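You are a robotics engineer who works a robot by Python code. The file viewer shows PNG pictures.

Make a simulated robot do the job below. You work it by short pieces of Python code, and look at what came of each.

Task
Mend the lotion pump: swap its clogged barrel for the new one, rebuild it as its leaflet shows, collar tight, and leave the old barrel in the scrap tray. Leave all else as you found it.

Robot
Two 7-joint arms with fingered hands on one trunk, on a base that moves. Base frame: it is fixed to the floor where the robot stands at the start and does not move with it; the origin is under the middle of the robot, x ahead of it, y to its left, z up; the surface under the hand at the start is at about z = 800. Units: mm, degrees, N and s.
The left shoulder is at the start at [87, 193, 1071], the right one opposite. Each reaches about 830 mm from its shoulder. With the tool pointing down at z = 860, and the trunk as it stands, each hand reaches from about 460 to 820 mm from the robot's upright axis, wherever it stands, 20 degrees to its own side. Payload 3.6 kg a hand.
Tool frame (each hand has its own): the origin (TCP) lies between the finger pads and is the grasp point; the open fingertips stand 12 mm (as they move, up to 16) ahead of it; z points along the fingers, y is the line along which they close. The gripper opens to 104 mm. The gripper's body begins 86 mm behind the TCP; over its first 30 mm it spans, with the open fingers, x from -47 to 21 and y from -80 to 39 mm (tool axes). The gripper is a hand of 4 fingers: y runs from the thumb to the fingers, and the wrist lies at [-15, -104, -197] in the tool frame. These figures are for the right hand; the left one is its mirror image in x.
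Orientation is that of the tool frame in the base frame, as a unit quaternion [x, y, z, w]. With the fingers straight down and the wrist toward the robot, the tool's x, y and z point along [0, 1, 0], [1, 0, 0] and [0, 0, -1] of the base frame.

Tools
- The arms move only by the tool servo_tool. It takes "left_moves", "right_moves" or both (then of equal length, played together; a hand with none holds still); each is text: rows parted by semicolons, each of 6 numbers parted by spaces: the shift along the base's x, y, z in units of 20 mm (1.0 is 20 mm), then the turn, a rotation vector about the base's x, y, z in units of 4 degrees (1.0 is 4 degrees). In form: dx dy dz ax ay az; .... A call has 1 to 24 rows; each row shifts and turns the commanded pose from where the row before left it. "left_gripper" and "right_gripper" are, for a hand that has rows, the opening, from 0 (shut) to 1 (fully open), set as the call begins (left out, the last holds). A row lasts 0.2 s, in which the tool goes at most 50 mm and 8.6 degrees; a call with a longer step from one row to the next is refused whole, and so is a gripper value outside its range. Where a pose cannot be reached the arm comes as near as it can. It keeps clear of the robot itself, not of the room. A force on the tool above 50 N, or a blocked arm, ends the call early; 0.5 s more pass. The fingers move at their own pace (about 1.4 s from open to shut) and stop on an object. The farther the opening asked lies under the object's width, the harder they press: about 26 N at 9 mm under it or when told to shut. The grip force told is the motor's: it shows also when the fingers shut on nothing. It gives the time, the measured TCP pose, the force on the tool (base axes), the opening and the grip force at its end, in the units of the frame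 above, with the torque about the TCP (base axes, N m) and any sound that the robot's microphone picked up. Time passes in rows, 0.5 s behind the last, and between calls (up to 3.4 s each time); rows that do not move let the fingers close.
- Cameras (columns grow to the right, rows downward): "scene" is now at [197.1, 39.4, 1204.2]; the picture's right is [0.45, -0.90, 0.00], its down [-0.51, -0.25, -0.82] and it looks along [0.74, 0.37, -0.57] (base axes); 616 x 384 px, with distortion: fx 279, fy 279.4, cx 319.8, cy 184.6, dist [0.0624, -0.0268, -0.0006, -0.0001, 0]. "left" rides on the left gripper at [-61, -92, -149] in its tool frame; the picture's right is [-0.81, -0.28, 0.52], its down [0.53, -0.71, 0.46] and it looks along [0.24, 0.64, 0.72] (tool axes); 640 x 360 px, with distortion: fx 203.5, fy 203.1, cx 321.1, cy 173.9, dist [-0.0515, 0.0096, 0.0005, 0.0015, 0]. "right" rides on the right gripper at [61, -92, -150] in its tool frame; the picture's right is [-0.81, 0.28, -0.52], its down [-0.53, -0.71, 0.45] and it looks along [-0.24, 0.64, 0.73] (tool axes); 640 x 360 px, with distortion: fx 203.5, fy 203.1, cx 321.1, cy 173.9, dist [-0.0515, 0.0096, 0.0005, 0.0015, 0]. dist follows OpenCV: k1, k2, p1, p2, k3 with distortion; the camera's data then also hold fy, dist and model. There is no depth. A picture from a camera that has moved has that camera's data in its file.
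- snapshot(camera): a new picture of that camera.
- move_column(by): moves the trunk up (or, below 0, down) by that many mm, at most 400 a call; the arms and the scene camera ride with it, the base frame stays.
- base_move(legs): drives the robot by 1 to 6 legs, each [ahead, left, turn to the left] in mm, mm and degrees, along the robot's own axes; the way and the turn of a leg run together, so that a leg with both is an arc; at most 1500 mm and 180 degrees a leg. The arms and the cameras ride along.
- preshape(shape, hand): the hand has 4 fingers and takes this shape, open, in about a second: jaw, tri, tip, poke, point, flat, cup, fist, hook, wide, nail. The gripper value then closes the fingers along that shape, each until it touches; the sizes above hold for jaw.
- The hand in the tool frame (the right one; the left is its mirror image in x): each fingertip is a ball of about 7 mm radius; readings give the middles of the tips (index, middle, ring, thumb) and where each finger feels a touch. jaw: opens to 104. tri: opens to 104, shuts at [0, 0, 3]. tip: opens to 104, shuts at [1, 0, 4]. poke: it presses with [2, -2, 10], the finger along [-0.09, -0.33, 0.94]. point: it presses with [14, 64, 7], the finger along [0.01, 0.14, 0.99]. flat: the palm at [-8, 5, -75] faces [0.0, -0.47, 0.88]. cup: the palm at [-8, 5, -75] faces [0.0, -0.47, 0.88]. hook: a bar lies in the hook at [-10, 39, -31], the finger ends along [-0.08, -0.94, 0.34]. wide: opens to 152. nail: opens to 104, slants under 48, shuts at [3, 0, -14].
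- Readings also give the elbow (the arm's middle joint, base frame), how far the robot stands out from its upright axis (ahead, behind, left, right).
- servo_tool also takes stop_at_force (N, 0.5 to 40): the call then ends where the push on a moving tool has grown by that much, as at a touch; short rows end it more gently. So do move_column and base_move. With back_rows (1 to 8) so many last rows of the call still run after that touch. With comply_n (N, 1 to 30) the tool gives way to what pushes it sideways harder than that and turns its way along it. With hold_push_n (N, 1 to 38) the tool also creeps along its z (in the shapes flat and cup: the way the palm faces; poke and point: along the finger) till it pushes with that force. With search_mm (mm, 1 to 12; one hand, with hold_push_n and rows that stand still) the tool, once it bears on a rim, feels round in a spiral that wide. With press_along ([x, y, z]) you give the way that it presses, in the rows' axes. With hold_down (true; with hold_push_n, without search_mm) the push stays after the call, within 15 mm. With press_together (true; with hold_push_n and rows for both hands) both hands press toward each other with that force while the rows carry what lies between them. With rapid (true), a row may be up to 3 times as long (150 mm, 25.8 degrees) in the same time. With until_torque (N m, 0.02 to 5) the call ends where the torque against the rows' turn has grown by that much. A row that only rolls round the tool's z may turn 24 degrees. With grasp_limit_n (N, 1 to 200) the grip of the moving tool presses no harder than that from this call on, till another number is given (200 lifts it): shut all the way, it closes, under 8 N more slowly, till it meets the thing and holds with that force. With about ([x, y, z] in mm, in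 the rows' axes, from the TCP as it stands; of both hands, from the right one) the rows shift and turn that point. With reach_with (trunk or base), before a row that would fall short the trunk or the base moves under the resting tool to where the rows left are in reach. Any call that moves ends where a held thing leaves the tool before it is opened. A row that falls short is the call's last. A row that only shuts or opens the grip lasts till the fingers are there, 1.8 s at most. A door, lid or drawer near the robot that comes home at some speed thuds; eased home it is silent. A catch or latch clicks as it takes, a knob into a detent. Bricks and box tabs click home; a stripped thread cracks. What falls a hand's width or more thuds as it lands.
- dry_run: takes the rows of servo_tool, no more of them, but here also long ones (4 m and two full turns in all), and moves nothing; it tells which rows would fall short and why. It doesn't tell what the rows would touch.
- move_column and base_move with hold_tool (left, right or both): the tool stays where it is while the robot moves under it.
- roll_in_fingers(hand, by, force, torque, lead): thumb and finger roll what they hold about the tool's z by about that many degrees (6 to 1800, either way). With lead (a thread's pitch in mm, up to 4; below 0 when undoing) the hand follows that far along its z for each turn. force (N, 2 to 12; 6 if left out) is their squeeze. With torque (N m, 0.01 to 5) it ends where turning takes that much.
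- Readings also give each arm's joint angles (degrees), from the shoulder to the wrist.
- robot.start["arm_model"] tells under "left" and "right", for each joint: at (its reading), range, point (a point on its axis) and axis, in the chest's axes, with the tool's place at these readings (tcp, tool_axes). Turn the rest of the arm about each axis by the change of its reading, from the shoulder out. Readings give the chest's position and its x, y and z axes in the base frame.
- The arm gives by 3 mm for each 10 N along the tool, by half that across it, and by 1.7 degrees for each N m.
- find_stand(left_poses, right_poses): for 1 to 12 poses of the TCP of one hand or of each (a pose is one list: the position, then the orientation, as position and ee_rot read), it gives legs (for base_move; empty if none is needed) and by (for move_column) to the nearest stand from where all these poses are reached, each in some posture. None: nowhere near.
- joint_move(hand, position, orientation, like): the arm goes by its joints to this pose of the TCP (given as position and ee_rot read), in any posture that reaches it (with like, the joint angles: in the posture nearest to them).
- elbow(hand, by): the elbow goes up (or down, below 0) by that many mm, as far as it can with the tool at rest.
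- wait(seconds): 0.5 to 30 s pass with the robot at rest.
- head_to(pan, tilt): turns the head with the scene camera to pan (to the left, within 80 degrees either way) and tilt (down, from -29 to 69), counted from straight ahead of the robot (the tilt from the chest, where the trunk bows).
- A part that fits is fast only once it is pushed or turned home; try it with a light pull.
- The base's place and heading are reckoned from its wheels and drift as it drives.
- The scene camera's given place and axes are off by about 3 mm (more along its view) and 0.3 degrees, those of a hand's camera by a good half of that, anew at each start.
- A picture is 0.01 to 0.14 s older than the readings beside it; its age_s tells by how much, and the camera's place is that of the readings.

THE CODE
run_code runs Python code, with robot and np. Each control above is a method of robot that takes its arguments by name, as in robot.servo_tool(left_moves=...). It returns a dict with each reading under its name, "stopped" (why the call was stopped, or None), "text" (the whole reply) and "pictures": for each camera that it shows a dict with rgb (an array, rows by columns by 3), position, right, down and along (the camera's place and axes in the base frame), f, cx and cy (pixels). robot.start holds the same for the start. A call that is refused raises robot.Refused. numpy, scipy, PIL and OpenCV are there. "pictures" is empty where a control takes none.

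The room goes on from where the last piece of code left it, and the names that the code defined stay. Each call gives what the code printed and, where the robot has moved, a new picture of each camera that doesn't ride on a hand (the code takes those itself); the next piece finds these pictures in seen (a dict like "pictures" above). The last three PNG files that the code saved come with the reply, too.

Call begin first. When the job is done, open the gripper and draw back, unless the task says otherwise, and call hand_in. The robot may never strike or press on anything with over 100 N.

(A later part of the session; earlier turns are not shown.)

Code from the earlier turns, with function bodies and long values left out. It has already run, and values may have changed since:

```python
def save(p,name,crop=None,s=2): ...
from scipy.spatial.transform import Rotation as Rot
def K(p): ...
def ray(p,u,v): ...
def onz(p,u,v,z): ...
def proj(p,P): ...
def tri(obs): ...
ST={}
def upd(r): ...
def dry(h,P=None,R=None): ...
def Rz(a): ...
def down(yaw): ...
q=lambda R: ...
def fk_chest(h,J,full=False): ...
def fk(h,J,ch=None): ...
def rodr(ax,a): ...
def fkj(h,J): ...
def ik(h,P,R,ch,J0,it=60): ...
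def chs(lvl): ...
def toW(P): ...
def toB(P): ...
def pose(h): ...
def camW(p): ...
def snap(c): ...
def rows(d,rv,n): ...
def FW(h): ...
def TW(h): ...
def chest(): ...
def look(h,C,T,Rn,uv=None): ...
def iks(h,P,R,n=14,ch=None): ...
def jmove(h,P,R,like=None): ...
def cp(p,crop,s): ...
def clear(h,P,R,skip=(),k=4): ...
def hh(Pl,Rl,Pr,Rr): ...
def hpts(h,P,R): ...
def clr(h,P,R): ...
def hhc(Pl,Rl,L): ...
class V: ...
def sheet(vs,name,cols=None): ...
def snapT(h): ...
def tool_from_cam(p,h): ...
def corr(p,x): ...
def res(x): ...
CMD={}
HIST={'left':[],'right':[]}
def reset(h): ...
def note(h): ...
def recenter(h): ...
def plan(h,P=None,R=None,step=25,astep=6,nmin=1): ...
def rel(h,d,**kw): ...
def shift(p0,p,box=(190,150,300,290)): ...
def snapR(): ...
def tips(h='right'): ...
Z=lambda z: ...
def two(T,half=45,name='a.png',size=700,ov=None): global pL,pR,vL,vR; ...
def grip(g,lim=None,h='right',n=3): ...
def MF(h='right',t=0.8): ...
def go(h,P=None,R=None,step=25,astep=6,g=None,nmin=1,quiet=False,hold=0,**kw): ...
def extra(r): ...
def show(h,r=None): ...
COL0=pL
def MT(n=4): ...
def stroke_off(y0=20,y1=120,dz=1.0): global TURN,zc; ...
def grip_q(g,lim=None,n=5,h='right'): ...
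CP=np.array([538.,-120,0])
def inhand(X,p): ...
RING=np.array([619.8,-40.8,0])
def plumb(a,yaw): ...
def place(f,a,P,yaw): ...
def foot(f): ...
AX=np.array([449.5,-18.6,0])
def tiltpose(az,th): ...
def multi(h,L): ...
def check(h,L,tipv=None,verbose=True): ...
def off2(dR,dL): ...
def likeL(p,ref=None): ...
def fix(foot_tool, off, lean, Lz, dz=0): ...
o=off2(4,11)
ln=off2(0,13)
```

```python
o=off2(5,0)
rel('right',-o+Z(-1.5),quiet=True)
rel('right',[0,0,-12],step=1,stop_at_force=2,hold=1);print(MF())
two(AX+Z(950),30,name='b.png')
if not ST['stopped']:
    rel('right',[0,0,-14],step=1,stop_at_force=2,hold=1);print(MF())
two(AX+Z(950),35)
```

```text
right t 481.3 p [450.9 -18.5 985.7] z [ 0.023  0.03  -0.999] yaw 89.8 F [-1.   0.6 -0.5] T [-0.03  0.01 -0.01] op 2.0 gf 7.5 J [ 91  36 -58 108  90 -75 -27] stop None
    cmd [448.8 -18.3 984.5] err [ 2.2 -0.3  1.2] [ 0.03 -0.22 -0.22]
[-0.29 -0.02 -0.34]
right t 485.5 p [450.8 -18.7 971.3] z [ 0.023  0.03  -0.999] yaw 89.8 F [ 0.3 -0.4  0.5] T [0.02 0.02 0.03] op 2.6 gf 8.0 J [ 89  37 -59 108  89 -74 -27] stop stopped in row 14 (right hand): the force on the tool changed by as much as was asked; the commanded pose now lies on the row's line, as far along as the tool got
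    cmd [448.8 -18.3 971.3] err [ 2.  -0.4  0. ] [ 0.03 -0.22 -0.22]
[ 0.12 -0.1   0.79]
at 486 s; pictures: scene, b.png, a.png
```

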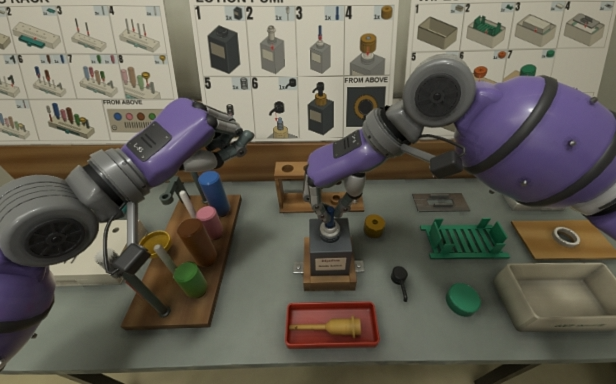

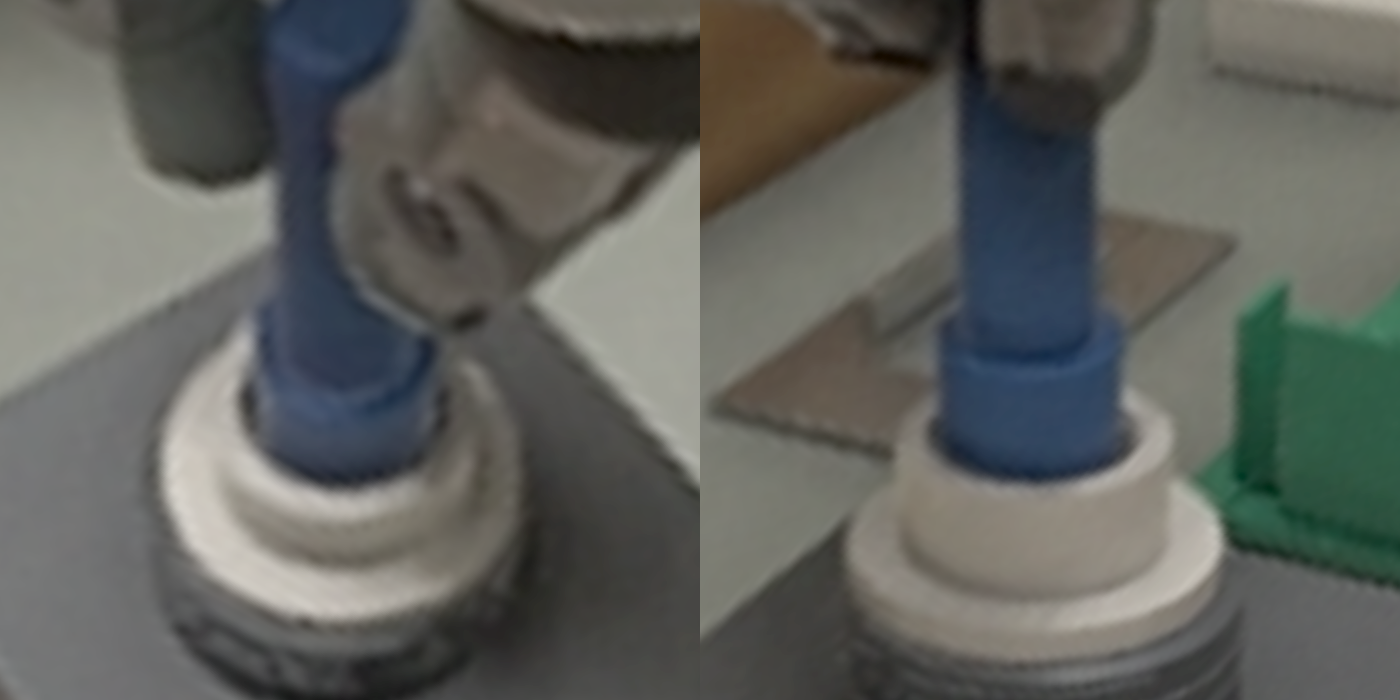

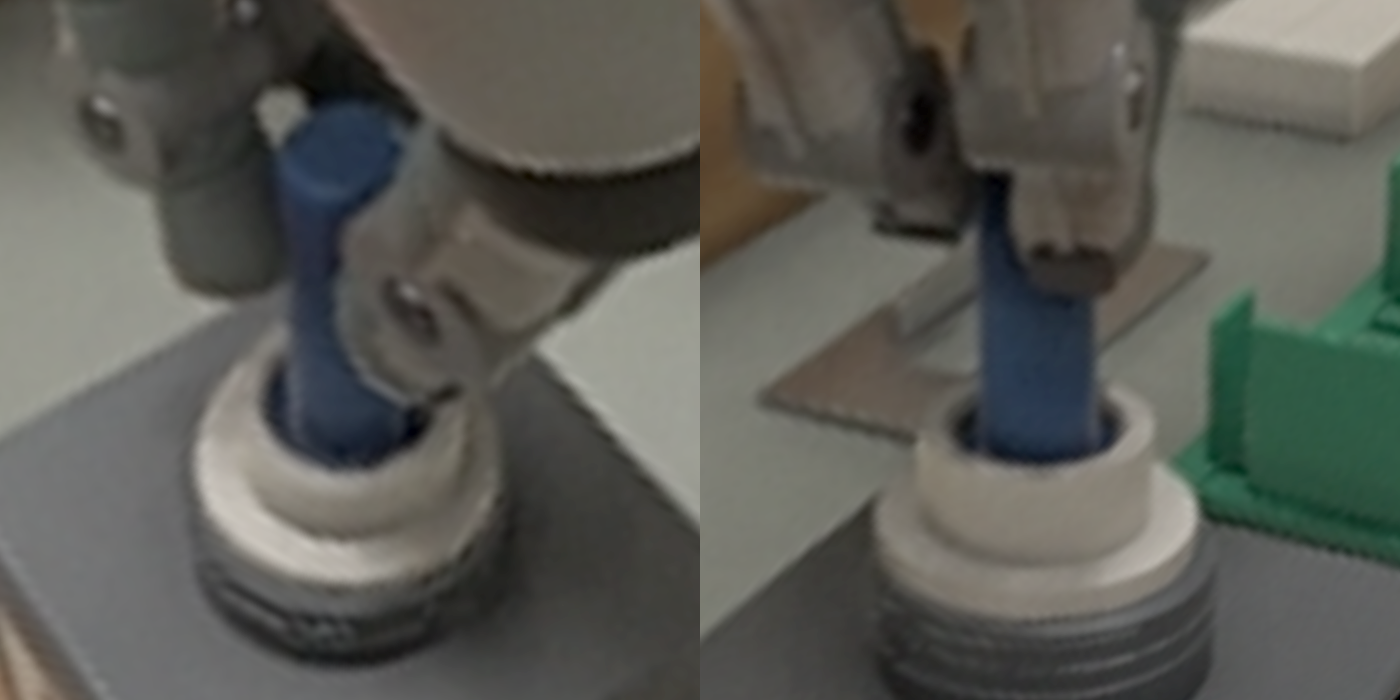

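```python
grip(0.28,n=6)
rel('right',[0,0,35],step=5,hold=1,quiet=True)
two(AX+Z(955),40,name='b.png',ov=lambda v:v.circ(AX+Z(979),6).circ(AX+Z(940),11.5).circ(AX+Z(930),16.5))
HIST['right']=HIST['right'][-12:];print(recenter('right'))
go('right',CP+Z(1005),down(90),g=0.55,quiet=True)
go('right',CP+Z(860),step=20,hold=1)
p=snapR();v=V(p,CP+Z(825),40,700).circ(CP+Z(830.5),21).circ(CP+Z(830.5),7);sheet([v],'a.png')
```

```text
right t 488.6 p [450.8 -18.6 971.1] z [ 0.023  0.03  -0.999] yaw 89.8 F [ 0.5 -0.8 -1.1] T [0. 0. 0.] op 28.8 gf 0.1 J [ 89  36 -59 108  89 -74 -27] stop None
   tips [[9.4, 21.7, 4.2], [-8.2, 20.8, 4.2], [-25.2, -6.9, -55.2], [-0.2, -23.2, 3.3]]
    right_mean force [-0.08, -0.09, 0.18]
(array([ 2.186, -1.452,  1.025]), array([-0.011, -0.063, -0.203]))
right t 494.1 p [ 538.  -119.9  862.8] z [-0.001  0.006 -1.   ] yaw 89.9 F [ 0.3  0.7 -0.3] T [-0.04  0.01  0.01] op 55.9 gf 0.1 J [ 82  36 -56  78  93 -75 -61] stop None
    cmd [ 538. -120.  860.] err [0.  0.1 2.8] [ 0.34  0.06 -0.1 ]
at 494 s; pictures: scene, b.png, a.png
```

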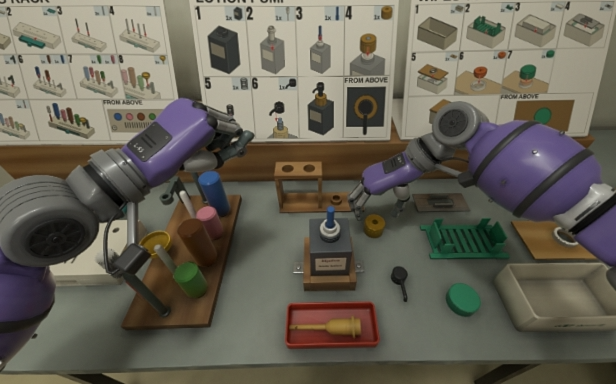

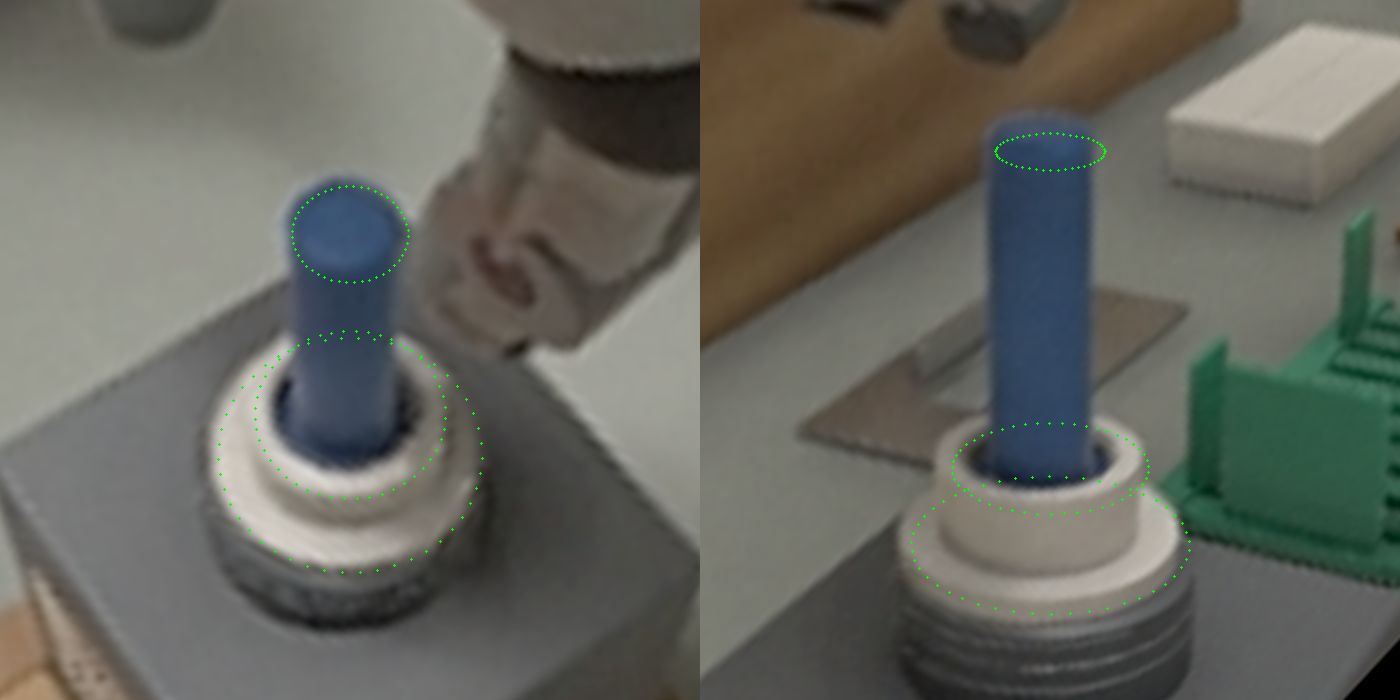

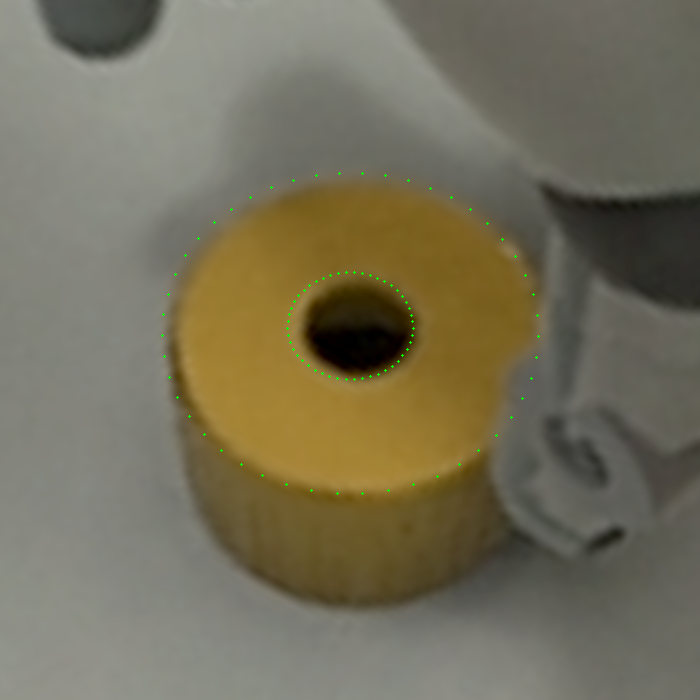

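```python
c0=v.onz(360,331,830.5);print(c0)
go('right',[c0[0],c0[1],819.5],step=5,stop_at_force=3,hold=1)
grip(0,14,n=8);print(MF())
rel('right',[0,0,20],step=4,quiet=True)
go('right',CP+Z(1015),step=20,quiet=True)
go('right',AX+Z(1015),step=15,quiet=True)
go('right',AX+Z(1006),step=4,hold=2)
two(AX+Z(990),40)
```

```text
[ 538.484 -121.287  830.5  ]
right t 496.3 p [ 538.3 -120.9  820.4] z [ 0.001  0.006 -1.   ] yaw 89.9 F [-0.2 -0.1  0.6] T [ 0.    0.   -0.02] op 55.9 gf 0.0 J [ 80  34 -58  73  93 -71 -66] stop None
    cmd [ 538.5 -121.3  819.5] err [-0.2  0.4  0.9] [ 0.36 -0.06 -0.1 ]
right t 498.7 p [ 538.1 -120.8  820.4] z [ 0.001  0.006 -1.   ] yaw 89.9 F [-0.1  0.9  0. ] T [ 0.01 -0.01 -0.01] op 34.2 gf 14.1 J [ 80  34 -58  73  93 -71 -66] stop None
   tips [[9.3, 24.3, 4.7], [-9.4, 23.7, 3.5], [-25.0, -5.1, -65.2], [0.4, -25.6, 2.5]]
    right_mean force [0.09, 0.09, 0.02]
    right_touch [[8.0, 20.0, 4.2], [-6.7, 20.8, 4.3], None, [0.5, -21.8, 2.1]]
[-0.08  0.02  0.1 ]
right t 506.6 p [ 448.7  -19.3 1006.8] z [-0.001  0.006 -1.   ] yaw 89.9 F [-0.1  0.1  0.2] T [ 0.01  0.01 -0.01] op 33.4 gf 14.1 J [ 93  35 -57 107  92 -80 -24] stop None
    cmd [ 449.5  -18.6 1006. ] err [-0.8 -0.7  0.8] [ 0.34  0.06 -0.1 ]
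at 507 s; pictures: scene, a.png
```

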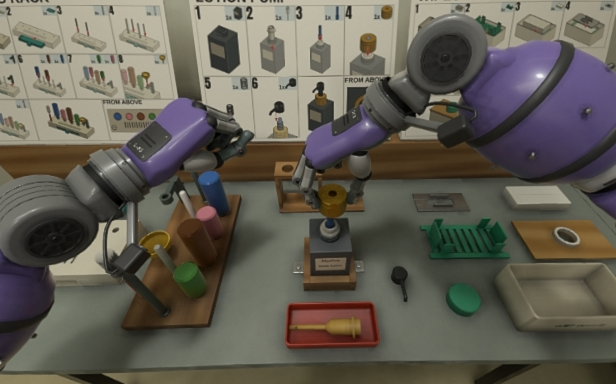

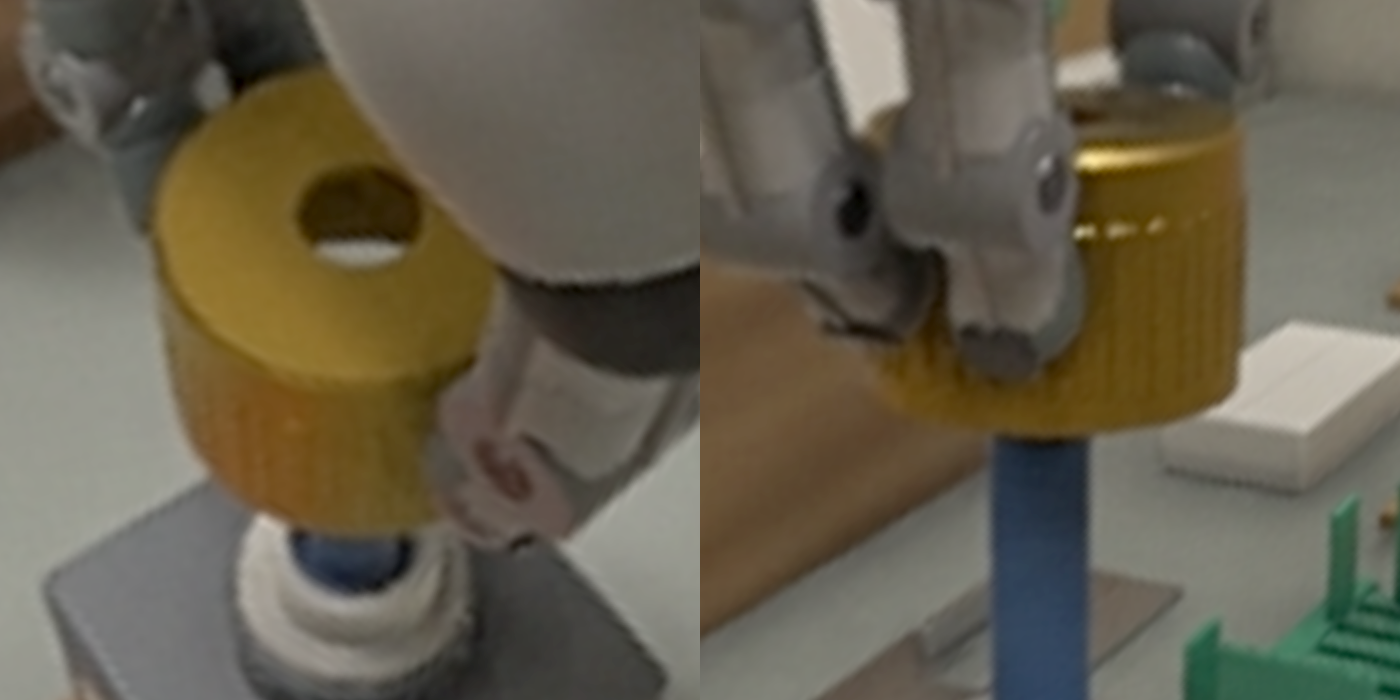

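```python
o=off2(8,17);print(o)
rel('right',-o+Z(-2),step=1.5,quiet=True)
go('right',CMD['right'][0]*[1,1,0]+Z(982),step=3,stop_at_force=2.5,hold=1)
two(AX+Z(975),35)
```

```text
[-0.703 -2.699  0.   ]
right t 509.6 p [451.2 -15.7 981.4] z [-0.001  0.006 -1.   ] yaw 89.9 F [ 0.1  1.1 -0.5] T [-0.01  0.04 -0.01] op 33.4 gf 14.0 J [ 91  35 -59 106  90 -77 -26] stop None
    cmd [450.2 -15.9 982. ] err [ 1.   0.2 -0.6] [ 0.34  0.06 -0.1 ]
at 510 s; pictures: scene, a.png
```

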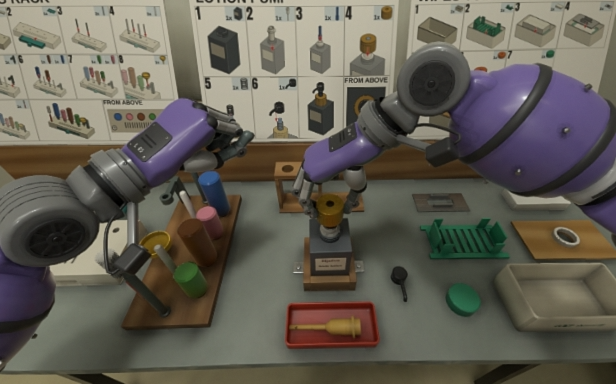

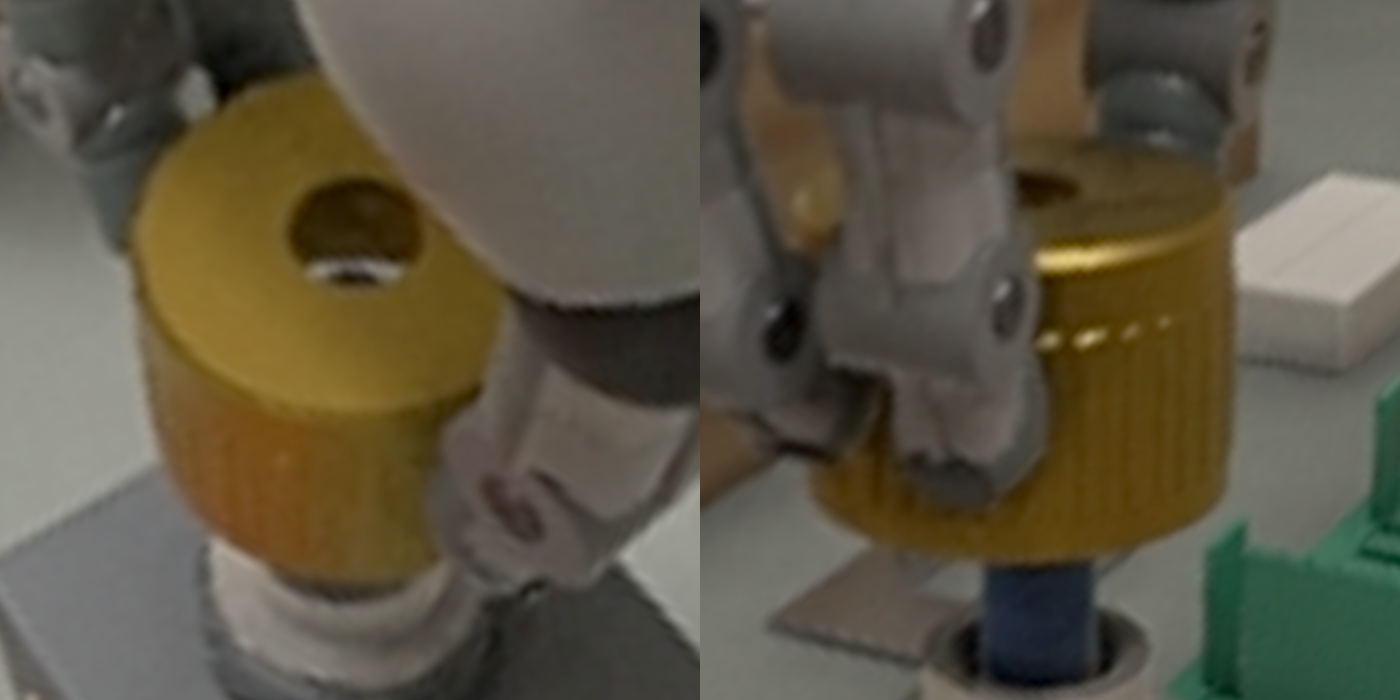

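```python
o=off2(12,-21);print(o)
rel('right',-o*0.9+Z(-1),step=1,hold=2)
two(AX+Z(975),35)
```

```text
[1.972 0.78  0.   ]
right t 510.7 p [448.5 -16.4 980.8] z [ 0.001  0.006 -1.   ] yaw 89.9 F [-0.8  0.1 -0.4] T [0.   0.   0.03] op 33.4 gf 14.0 J [ 91  35 -59 107  90 -76 -26] stop None
    cmd [448.4 -16.6 981. ] err [ 0.1  0.2 -0.2] [ 0.36 -0.06 -0.1 ]
at 511 s; pictures: scene, a.png
```

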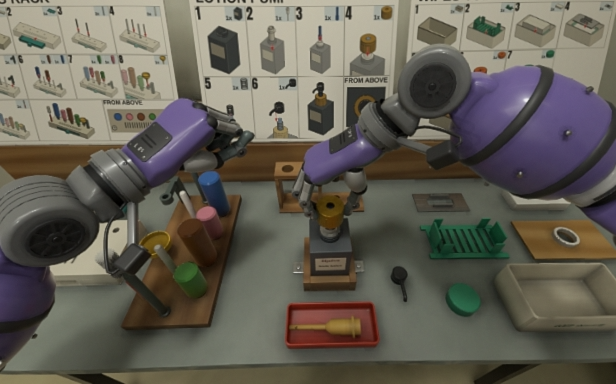

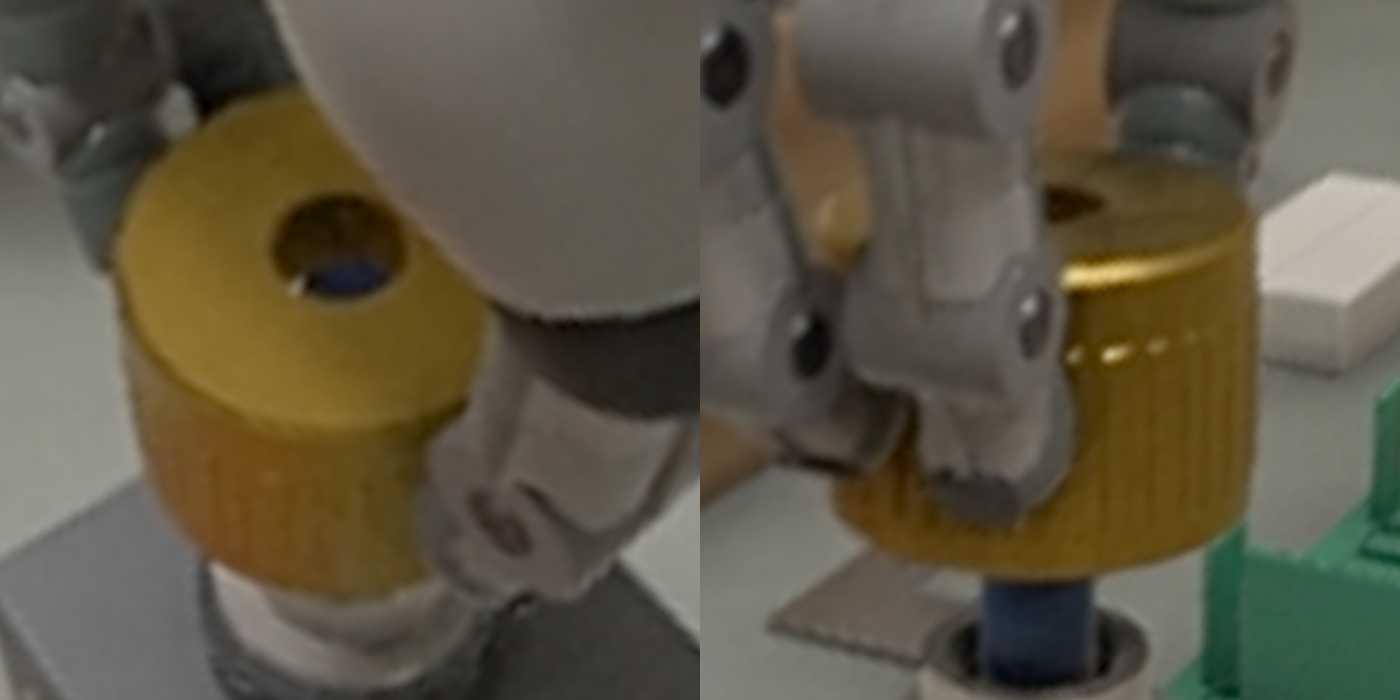

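```python
o=off2(-6,3);print(o)
rel('right',-o*0.8+Z(-1),step=1,quiet=True)
go('right',CMD['right'][0]*[1,1,0]+Z(960),step=1,stop_at_force=2.5,hold=1);print(MF())
two(AX+Z(955),40)
```

```text
[-0.518  0.306  0.   ]
right t 515.6 p [448.6 -16.3 960.1] z [ 0.001  0.006 -1.   ] yaw 89.9 F [-0.   0.1 -0.3] T [-0.03  0.01 -0.01] op 33.4 gf 14.1 J [ 89  36 -60 107  88 -75 -27] stop None
    cmd [448.8 -16.8 960. ] err [-0.3  0.6  0.1] [ 0.36 -0.06 -0.1 ]
[ 0.07  0.08 -0.27]
at 516 s; pictures: scene, a.png
```

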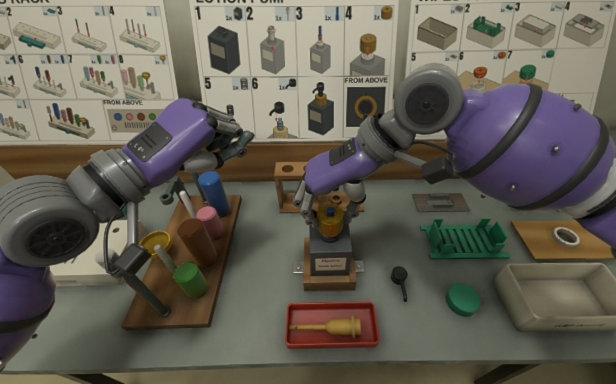

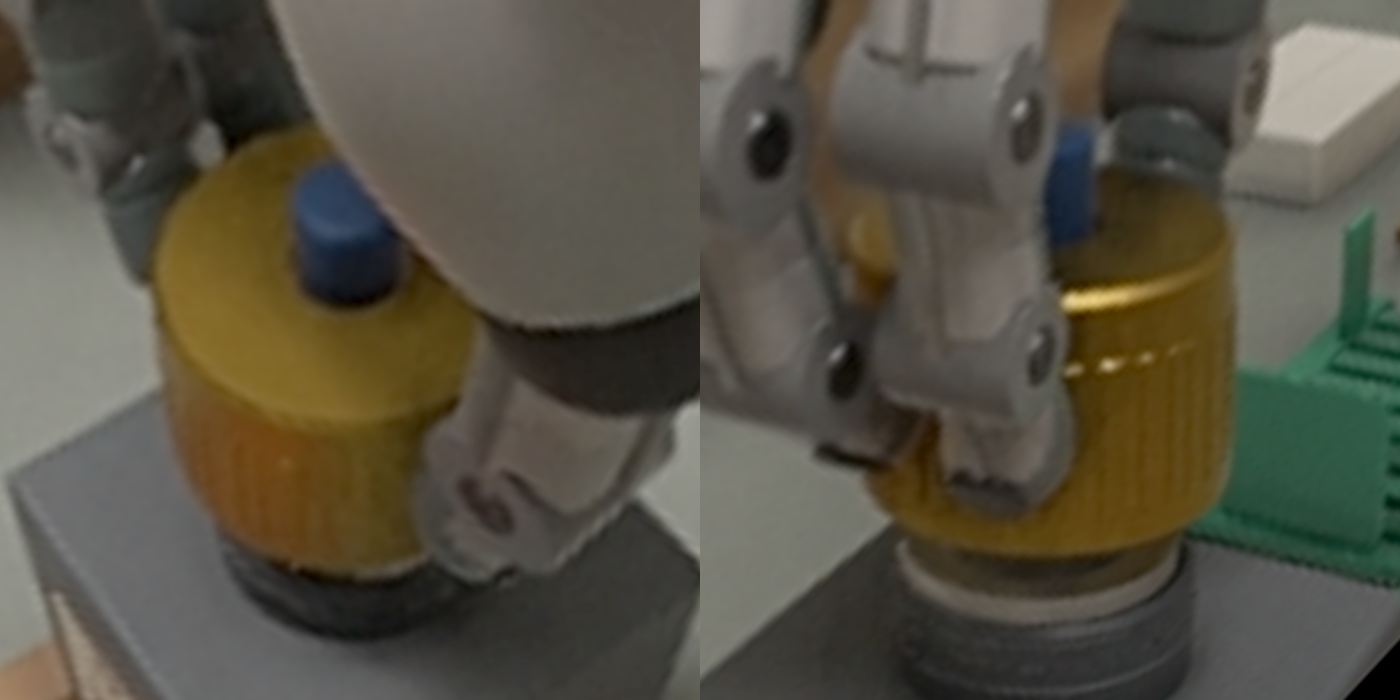

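```python
go('right',CMD['right'][0]*[1,1,0]+[0.2,-0.3,936],step=1,stop_at_force=3,hold=1);print(MF())
two(AX+Z(935),45)
```

```text
right t 522.1 p [447.3 -18.2 941. ] z [ 0.001  0.004 -1.   ] yaw 89.9 F [0.5 1.1 0.3] T [ 0.   -0.06  0.03] op 34.5 gf 14.1 J [ 86  36 -61 106  87 -73 -29] stop stopped in row 12 (right hand): the force on the tool changed by as much as was asked; the commanded pose now lies on the row's line, as far along as the tool got
    cmd [449.  -17.1 941. ] err [-1.7 -1.1 -0. ] [ 0.24 -0.08 -0.1 ]
[ 0.07 -0.6   0.82]
at 523 s; pictures: scene, a.png
```

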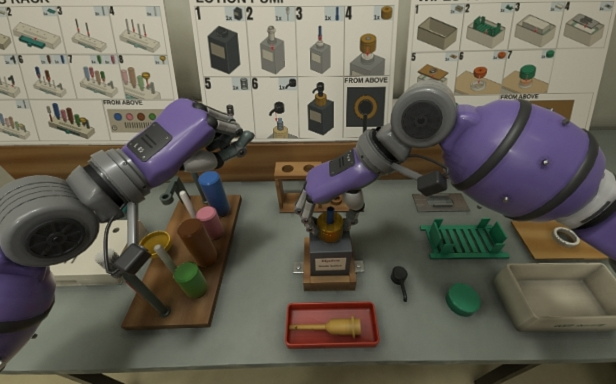

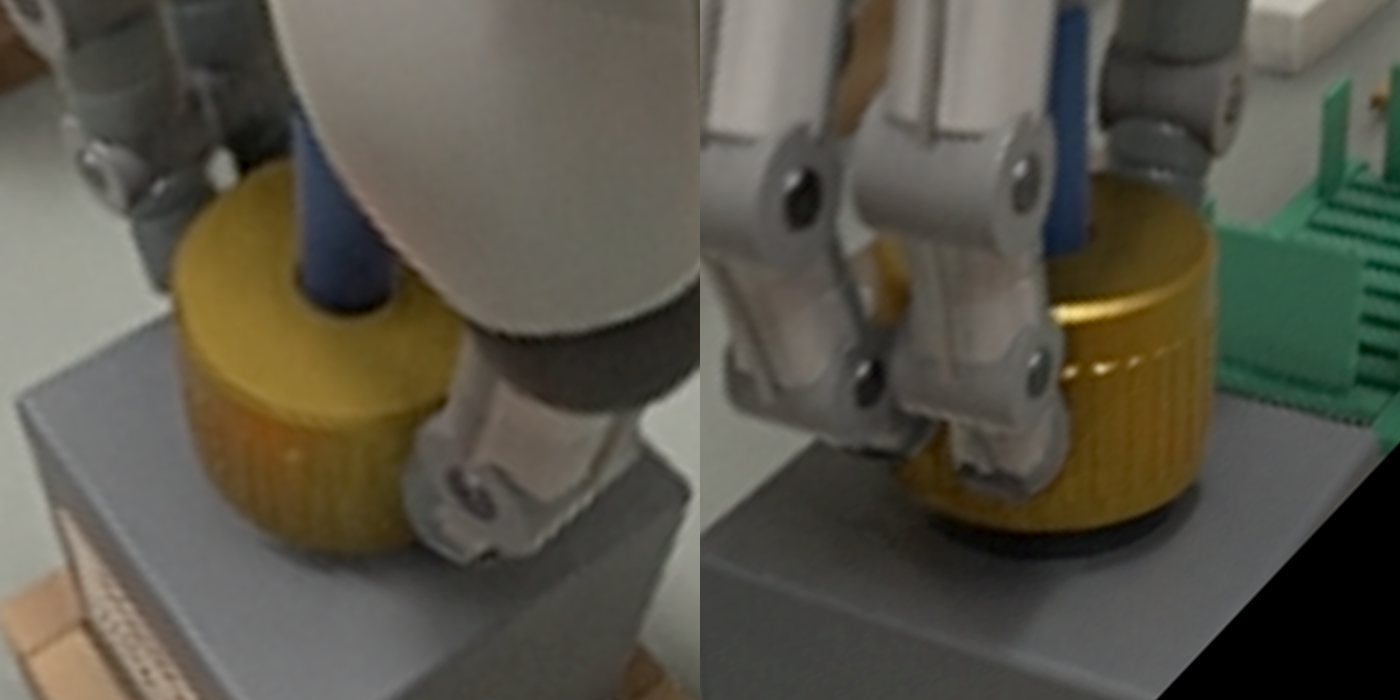

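```python
AX2=np.array([449.3,-17.8,0]);zc=940.0
r=go('right',AX2+Z(zc),down(120),astep=5,hold=1,quiet=True);show('right');extra(r);print(MF())
TON=0
def turn_on(y0,y1,dz,seg=4,ut=0.2):
    global zc,TON
    for k in range(1,seg+1):
        r=go('right',AX2+Z(zc-dz*k/seg),down(y0+(y1-y0)*k/seg),astep=4,quiet=True,hold=1,until_torque=ut);show('right');extra(r)
        if r['stopped']:return r
    zc-=dz;TON+=y0-y1
    return r
r=turn_on(120,20,0.8);print(MF())
two(AX+Z(935),45)
```

```text
right t 524.6 p [445.4 -20.1 941.6] z [-0.006  0.004 -1.   ] yaw 119.8 F [-5.  -4.9  1.7] T [-0.02 -0.01 -0.3 ] op 33.3 gf 13.9 J [ 90  28 -61  92 100 -88 -61] stop None
[-5.08 -5.35  1.3 ]
right t 527.3 p [446.1 -17.2 942.8] z [-0.005  0.005 -1.   ] yaw 95.2 F [-5.7 -2.5  3.2] T [ 0.02 -0.   -0.02] op 34.1 gf 14.1 J [ 87  34 -60 104  90 -76 -35] stop None
right t 529.4 p [446.2 -16.4 942.8] z [ 0.002  0.002 -1.   ] yaw 70.4 F [-2.8  3.4  2.2] T [ 0.07 -0.03  0.03] op 33.0 gf 14.4 J [ 84  38 -60 115  72 -70  -3] stop None
right t 531.1 p [447.7 -15.6 942.5] z [ 0.001  0.006 -1.   ] yaw 45.3 F [-1.3  2.2 -0.8] T [ 0.03 -0.03  0.06] op 33.7 gf 14.6 J [ 82  37 -62 124  52 -77  30] stop None
right t 532.7 p [447.8 -16.2 941. ] z [ 0.002  0.004 -1.   ] yaw 20.5 F [-1.7  4.   0.7] T [ 0.01 -0.04  0.06] op 33.7 gf 14.0 J [ 82  32 -64 127  36 -93  57] stop None
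[-1.34  4.22 -0.6 ]
at 534 s; pictures: scene, a.png
```

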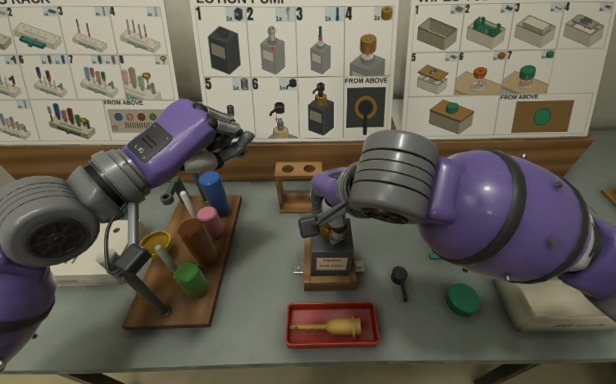

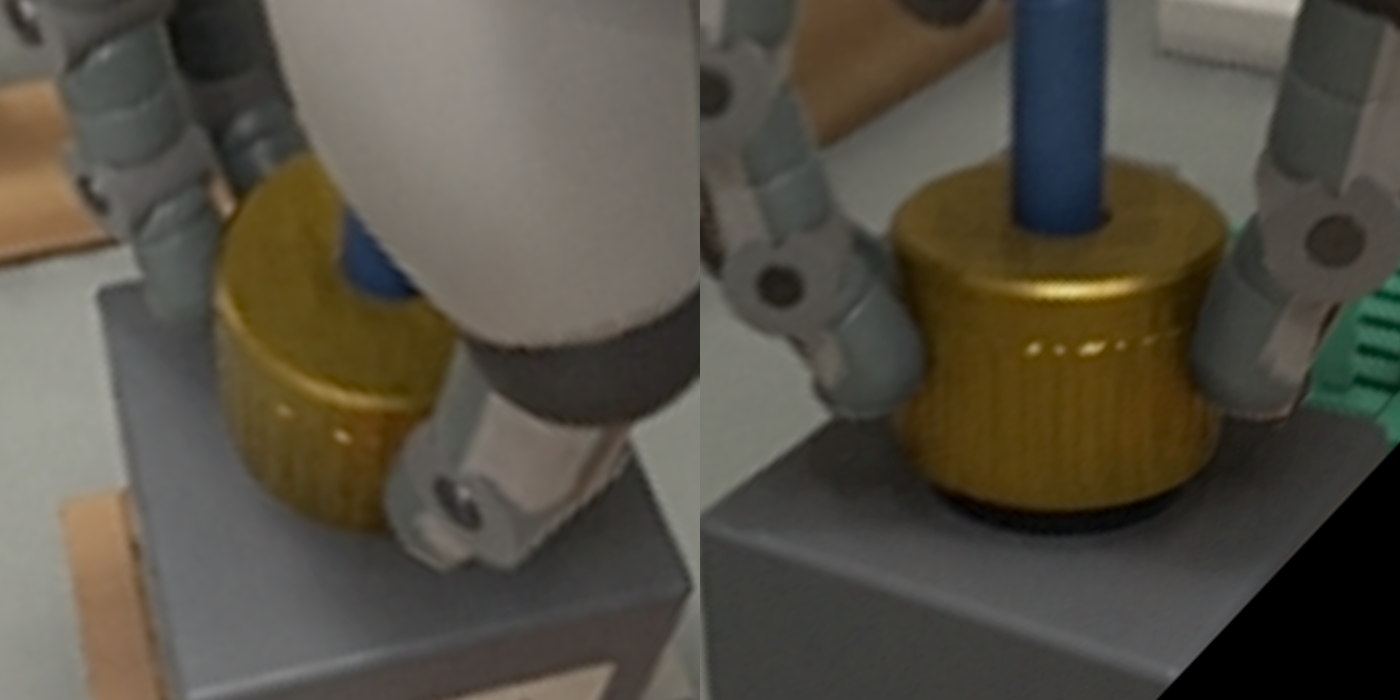

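```python
pa=pL
grip(0.56,n=6)
two(AX+Z(935),45)
vs=[V(p,AX+Z(900),85,620) for p in (COL0,pa,pL)]
for v in vs:v.circ(AX+Z(945),21).dot([[415.5,14.3,914.5],[483.3,15,914.5],[415.9,-52.4,914.5]])
sheet(vs,'b.png')
for p in(pa,pL):print('bottle',shift(COL0,p,(520,255,600,300)),'stand',shift(COL0,p,(400,290,450,340)))
```

```text
right t 536.8 p [447.  -14.6 941.2] z [ 0.003  0.005 -1.   ] yaw 20.2 F [-0.   0.6 -0.7] T [-0.02  0.    0.  ] op 58.2 gf 0.0 J [ 82  31 -64 127  36 -93  57] stop None
   tips [[8.0, 36.0, 4.6], [-9.3, 36.3, 3.7], [-25.0, -8.0, -54.7], [1.5, -36.6, 2.2]]
    right_mean force [0.42, 0.63, -0.17]
bottle [-0.08  -3.242] stand [ 1.897 -1.177]
bottle [-0.06   0.452] stand [ 13.31  -22.265]
at 537 s; pictures: scene, a.png, b.png
```

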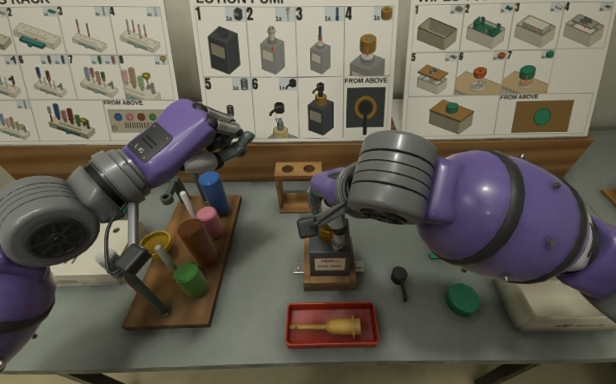

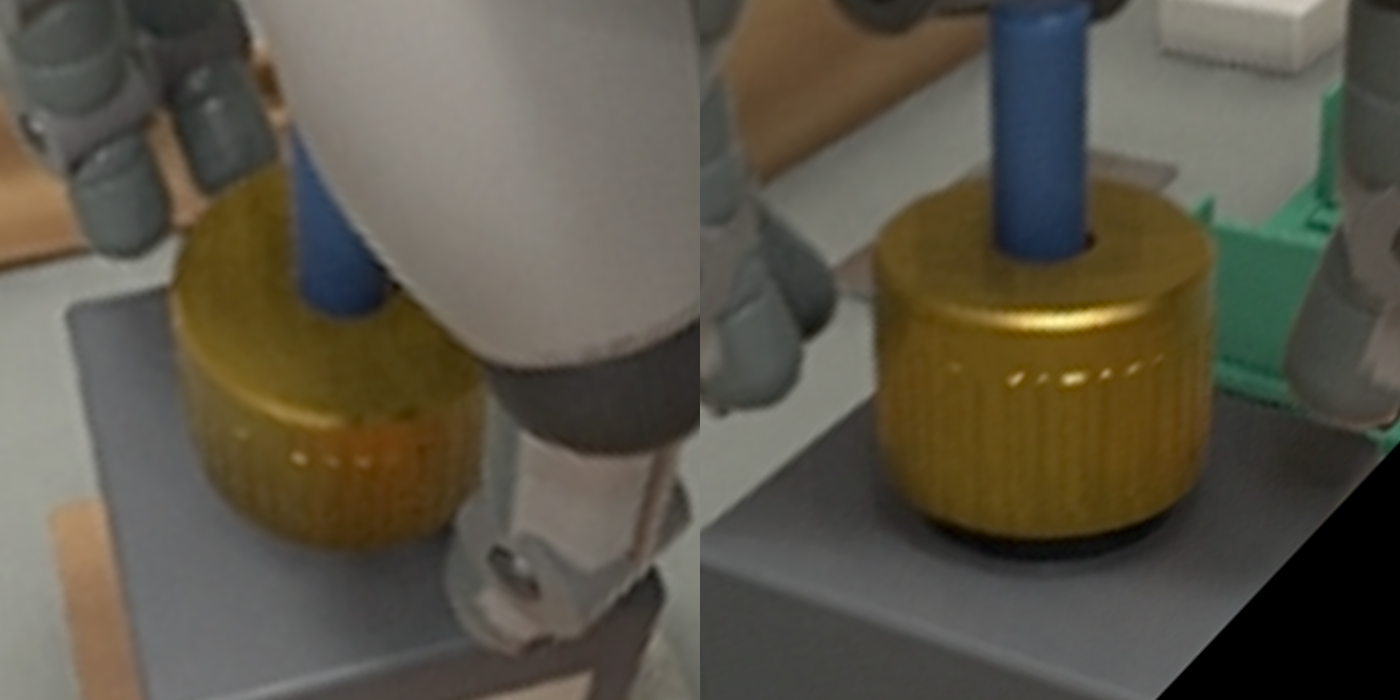

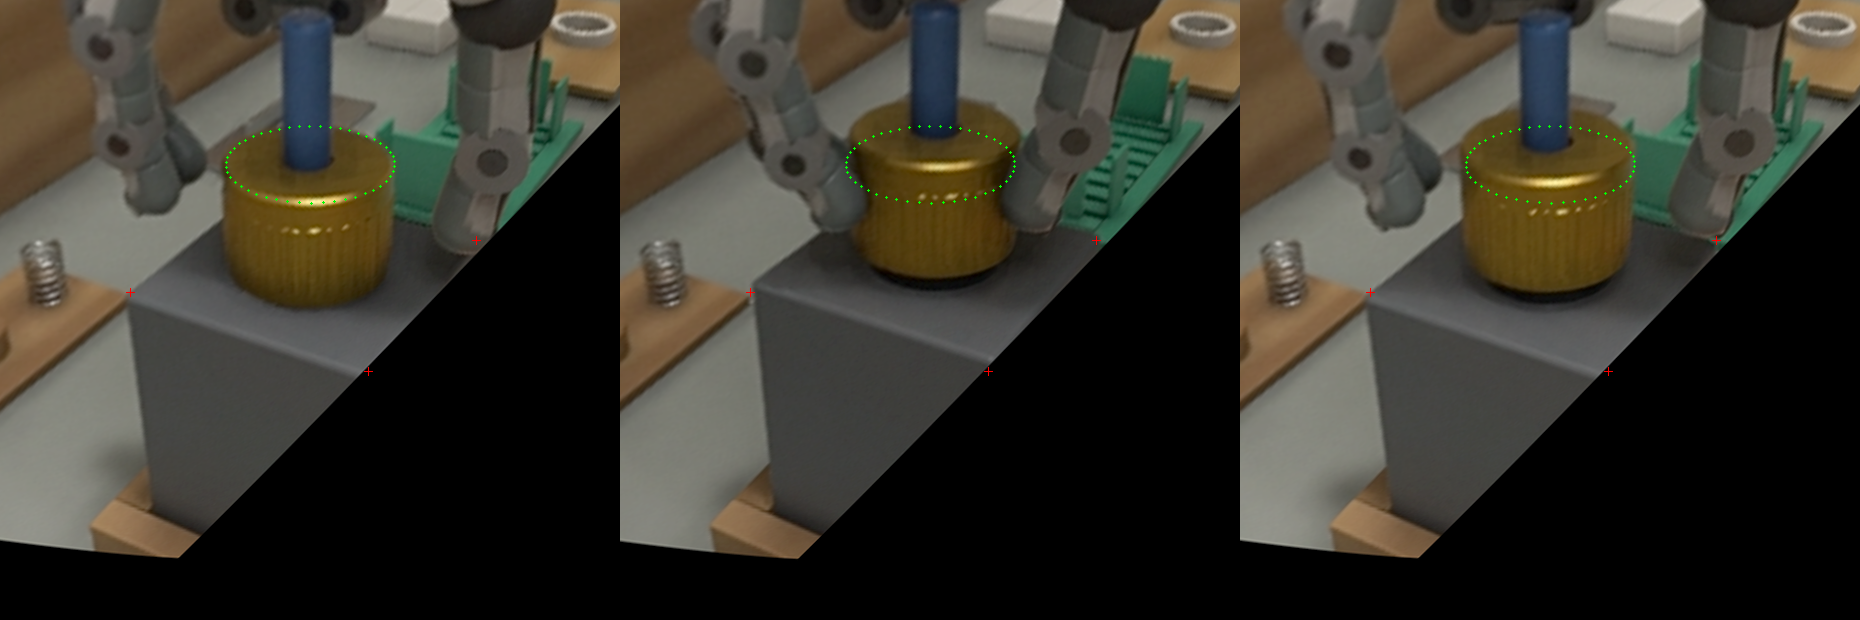

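```python
HIST['right']=[]
r=upd(robot.elbow(hand='right',by=60));show('right')
for y in(45,70,95,120):
    go('right',AX2+Z(zc),down(y),astep=6,hold=1,quiet=True);print(y,HIST['right'][-1][0].round(1),HIST['right'][-1][1].round(2),ST['right_joint angles'],FW('right').round(1))
```

```text
right t 537.9 p [447.  -14.7 941.2] z [ 0.004  0.003 -1.   ] yaw 20.2 F [-0.5 -1.3  0.6] T [-0.02 -0.03 -0.02] op 58.2 gf 0.2 J [ 96  35 -79 127  41 -85  68] stop None
45 [-1.2  0.2  2. ] [ 0.45 -0.1   0.05] [97.1, 41.8, -79.0, 123.6, 54.9, -65.5, 38.3] [-0.2  0.3 -0.1]
70 [-1.5 -0.4  1.7] [ 0.46 -0.23  0.  ] [98.6, 42.7, -78.9, 115.2, 77.5, -57.1, 0.6] [ 0.4  0.  -0.3]
95 [-0.2  0.1  0.8] [ 0.36 -0.04  0.12] [99.3, 38.4, -77.4, 103.9, 98.3, -63.4, -35.9] [ 0.2 -0.2 -0.3]
120 [-0.6  0.3  0.6] [0.22 0.35 0.15] [99.9, 30.8, -76.6, 91.3, 109.4, -77.8, -64.3] [-0.5 -0.2 -1. ]
at 544 s; pictures: scene
```

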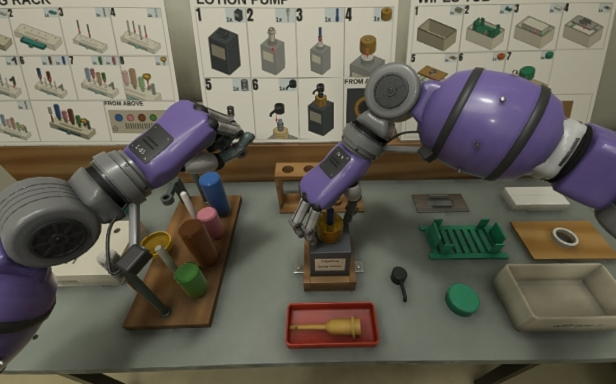

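```python
print(recenter('right'));AX2=np.array([449.6,-18.3,0]);zc=939.5
go('right',AX2+Z(zc),down(120),quiet=True,hold=1)
grip(0,14,n=6);print(MF())
r=turn_on(120,25,0.9);print(MF())
if not r['stopped']:
    rel('right',[0,0,2.5],quiet=True,hold=2);print('pull',MF());rel('right',[0,0,-2.5],quiet=True,hold=1)
def gap(name='a.png'):
    global pL
    pL=snap('left');vs=[V(p,AX+Z(930),40,700) for p in (COL0,pL)]
    for v in vs:v.circ(AX+Z(945),21).circ(AX+Z(915),20.5)
    sheet(vs,name)
grip_q(0.56);gap()
```

```text
(array([-0.896,  0.038,  1.275]), array([ 0.37 , -0.007,  0.079]))
right t 546.9 p [448.9 -17.9 941.3] z [-0.003 -0.003 -1.   ] yaw 120.2 F [-0.3  1.3  0.6] T [ 0.03  0.02 -0.03] op 34.1 gf 14.2 J [100  31 -77  91 109 -78 -64] stop None
   tips [[8.5, 24.3, 4.1], [-9.5, 24.4, 3.7], [-24.8, -4.7, -65.0], [0.2, -26.0, 3.0]]
    right_mean force [-0.09, 0.27, 0.13]
    right_touch [[7.8, 20.6, 3.3], [-7.0, 19.9, 4.0], None, [0.4, -21.0, 2.7]]
[-0.15  0.41 -0.37]
right t 549.3 p [448.8 -17.8 941. ] z [-0.008 -0.002 -1.   ] yaw 96.3 F [ 0.4 -0.4  0.8] T [0.03 0.02 0.05] op 34.0 gf 13.4 J [ 99  38 -77 102  99 -65 -38] stop None
right t 550.9 p [449.5 -17.5 940.3] z [-0.006 -0.    -1.   ] yaw 72.4 F [-0.8  0.5 -0.5] T [-0.01 -0.01  0.07] op 34.9 gf 14.3 J [100  42 -80 113  81 -57  -3] stop None
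right t 552.5 p [449.4 -17.4 939.8] z [-0.009  0.004 -1.   ] yaw 48.5 F [-0.5  0.2 -0.1] T [-0.03 -0.01 -0.01] op 34.9 gf 14.2 J [ 99  42 -80 122  59 -63  33] stop None
right t 554.1 p [450.2 -17.1 939.6] z [-0.002  0.01  -1.   ] yaw 24.5 F [-0.   1.   0.2] T [-0.02 -0.02  0.02] op 34.0 gf 14.7 J [ 97  38 -80 127  44 -79  64] stop None
[-0.22  0.04 -0.04]
pull [ 0.11 -0.89 -4.75]
at 560 s; pictures: scene, a.png
```

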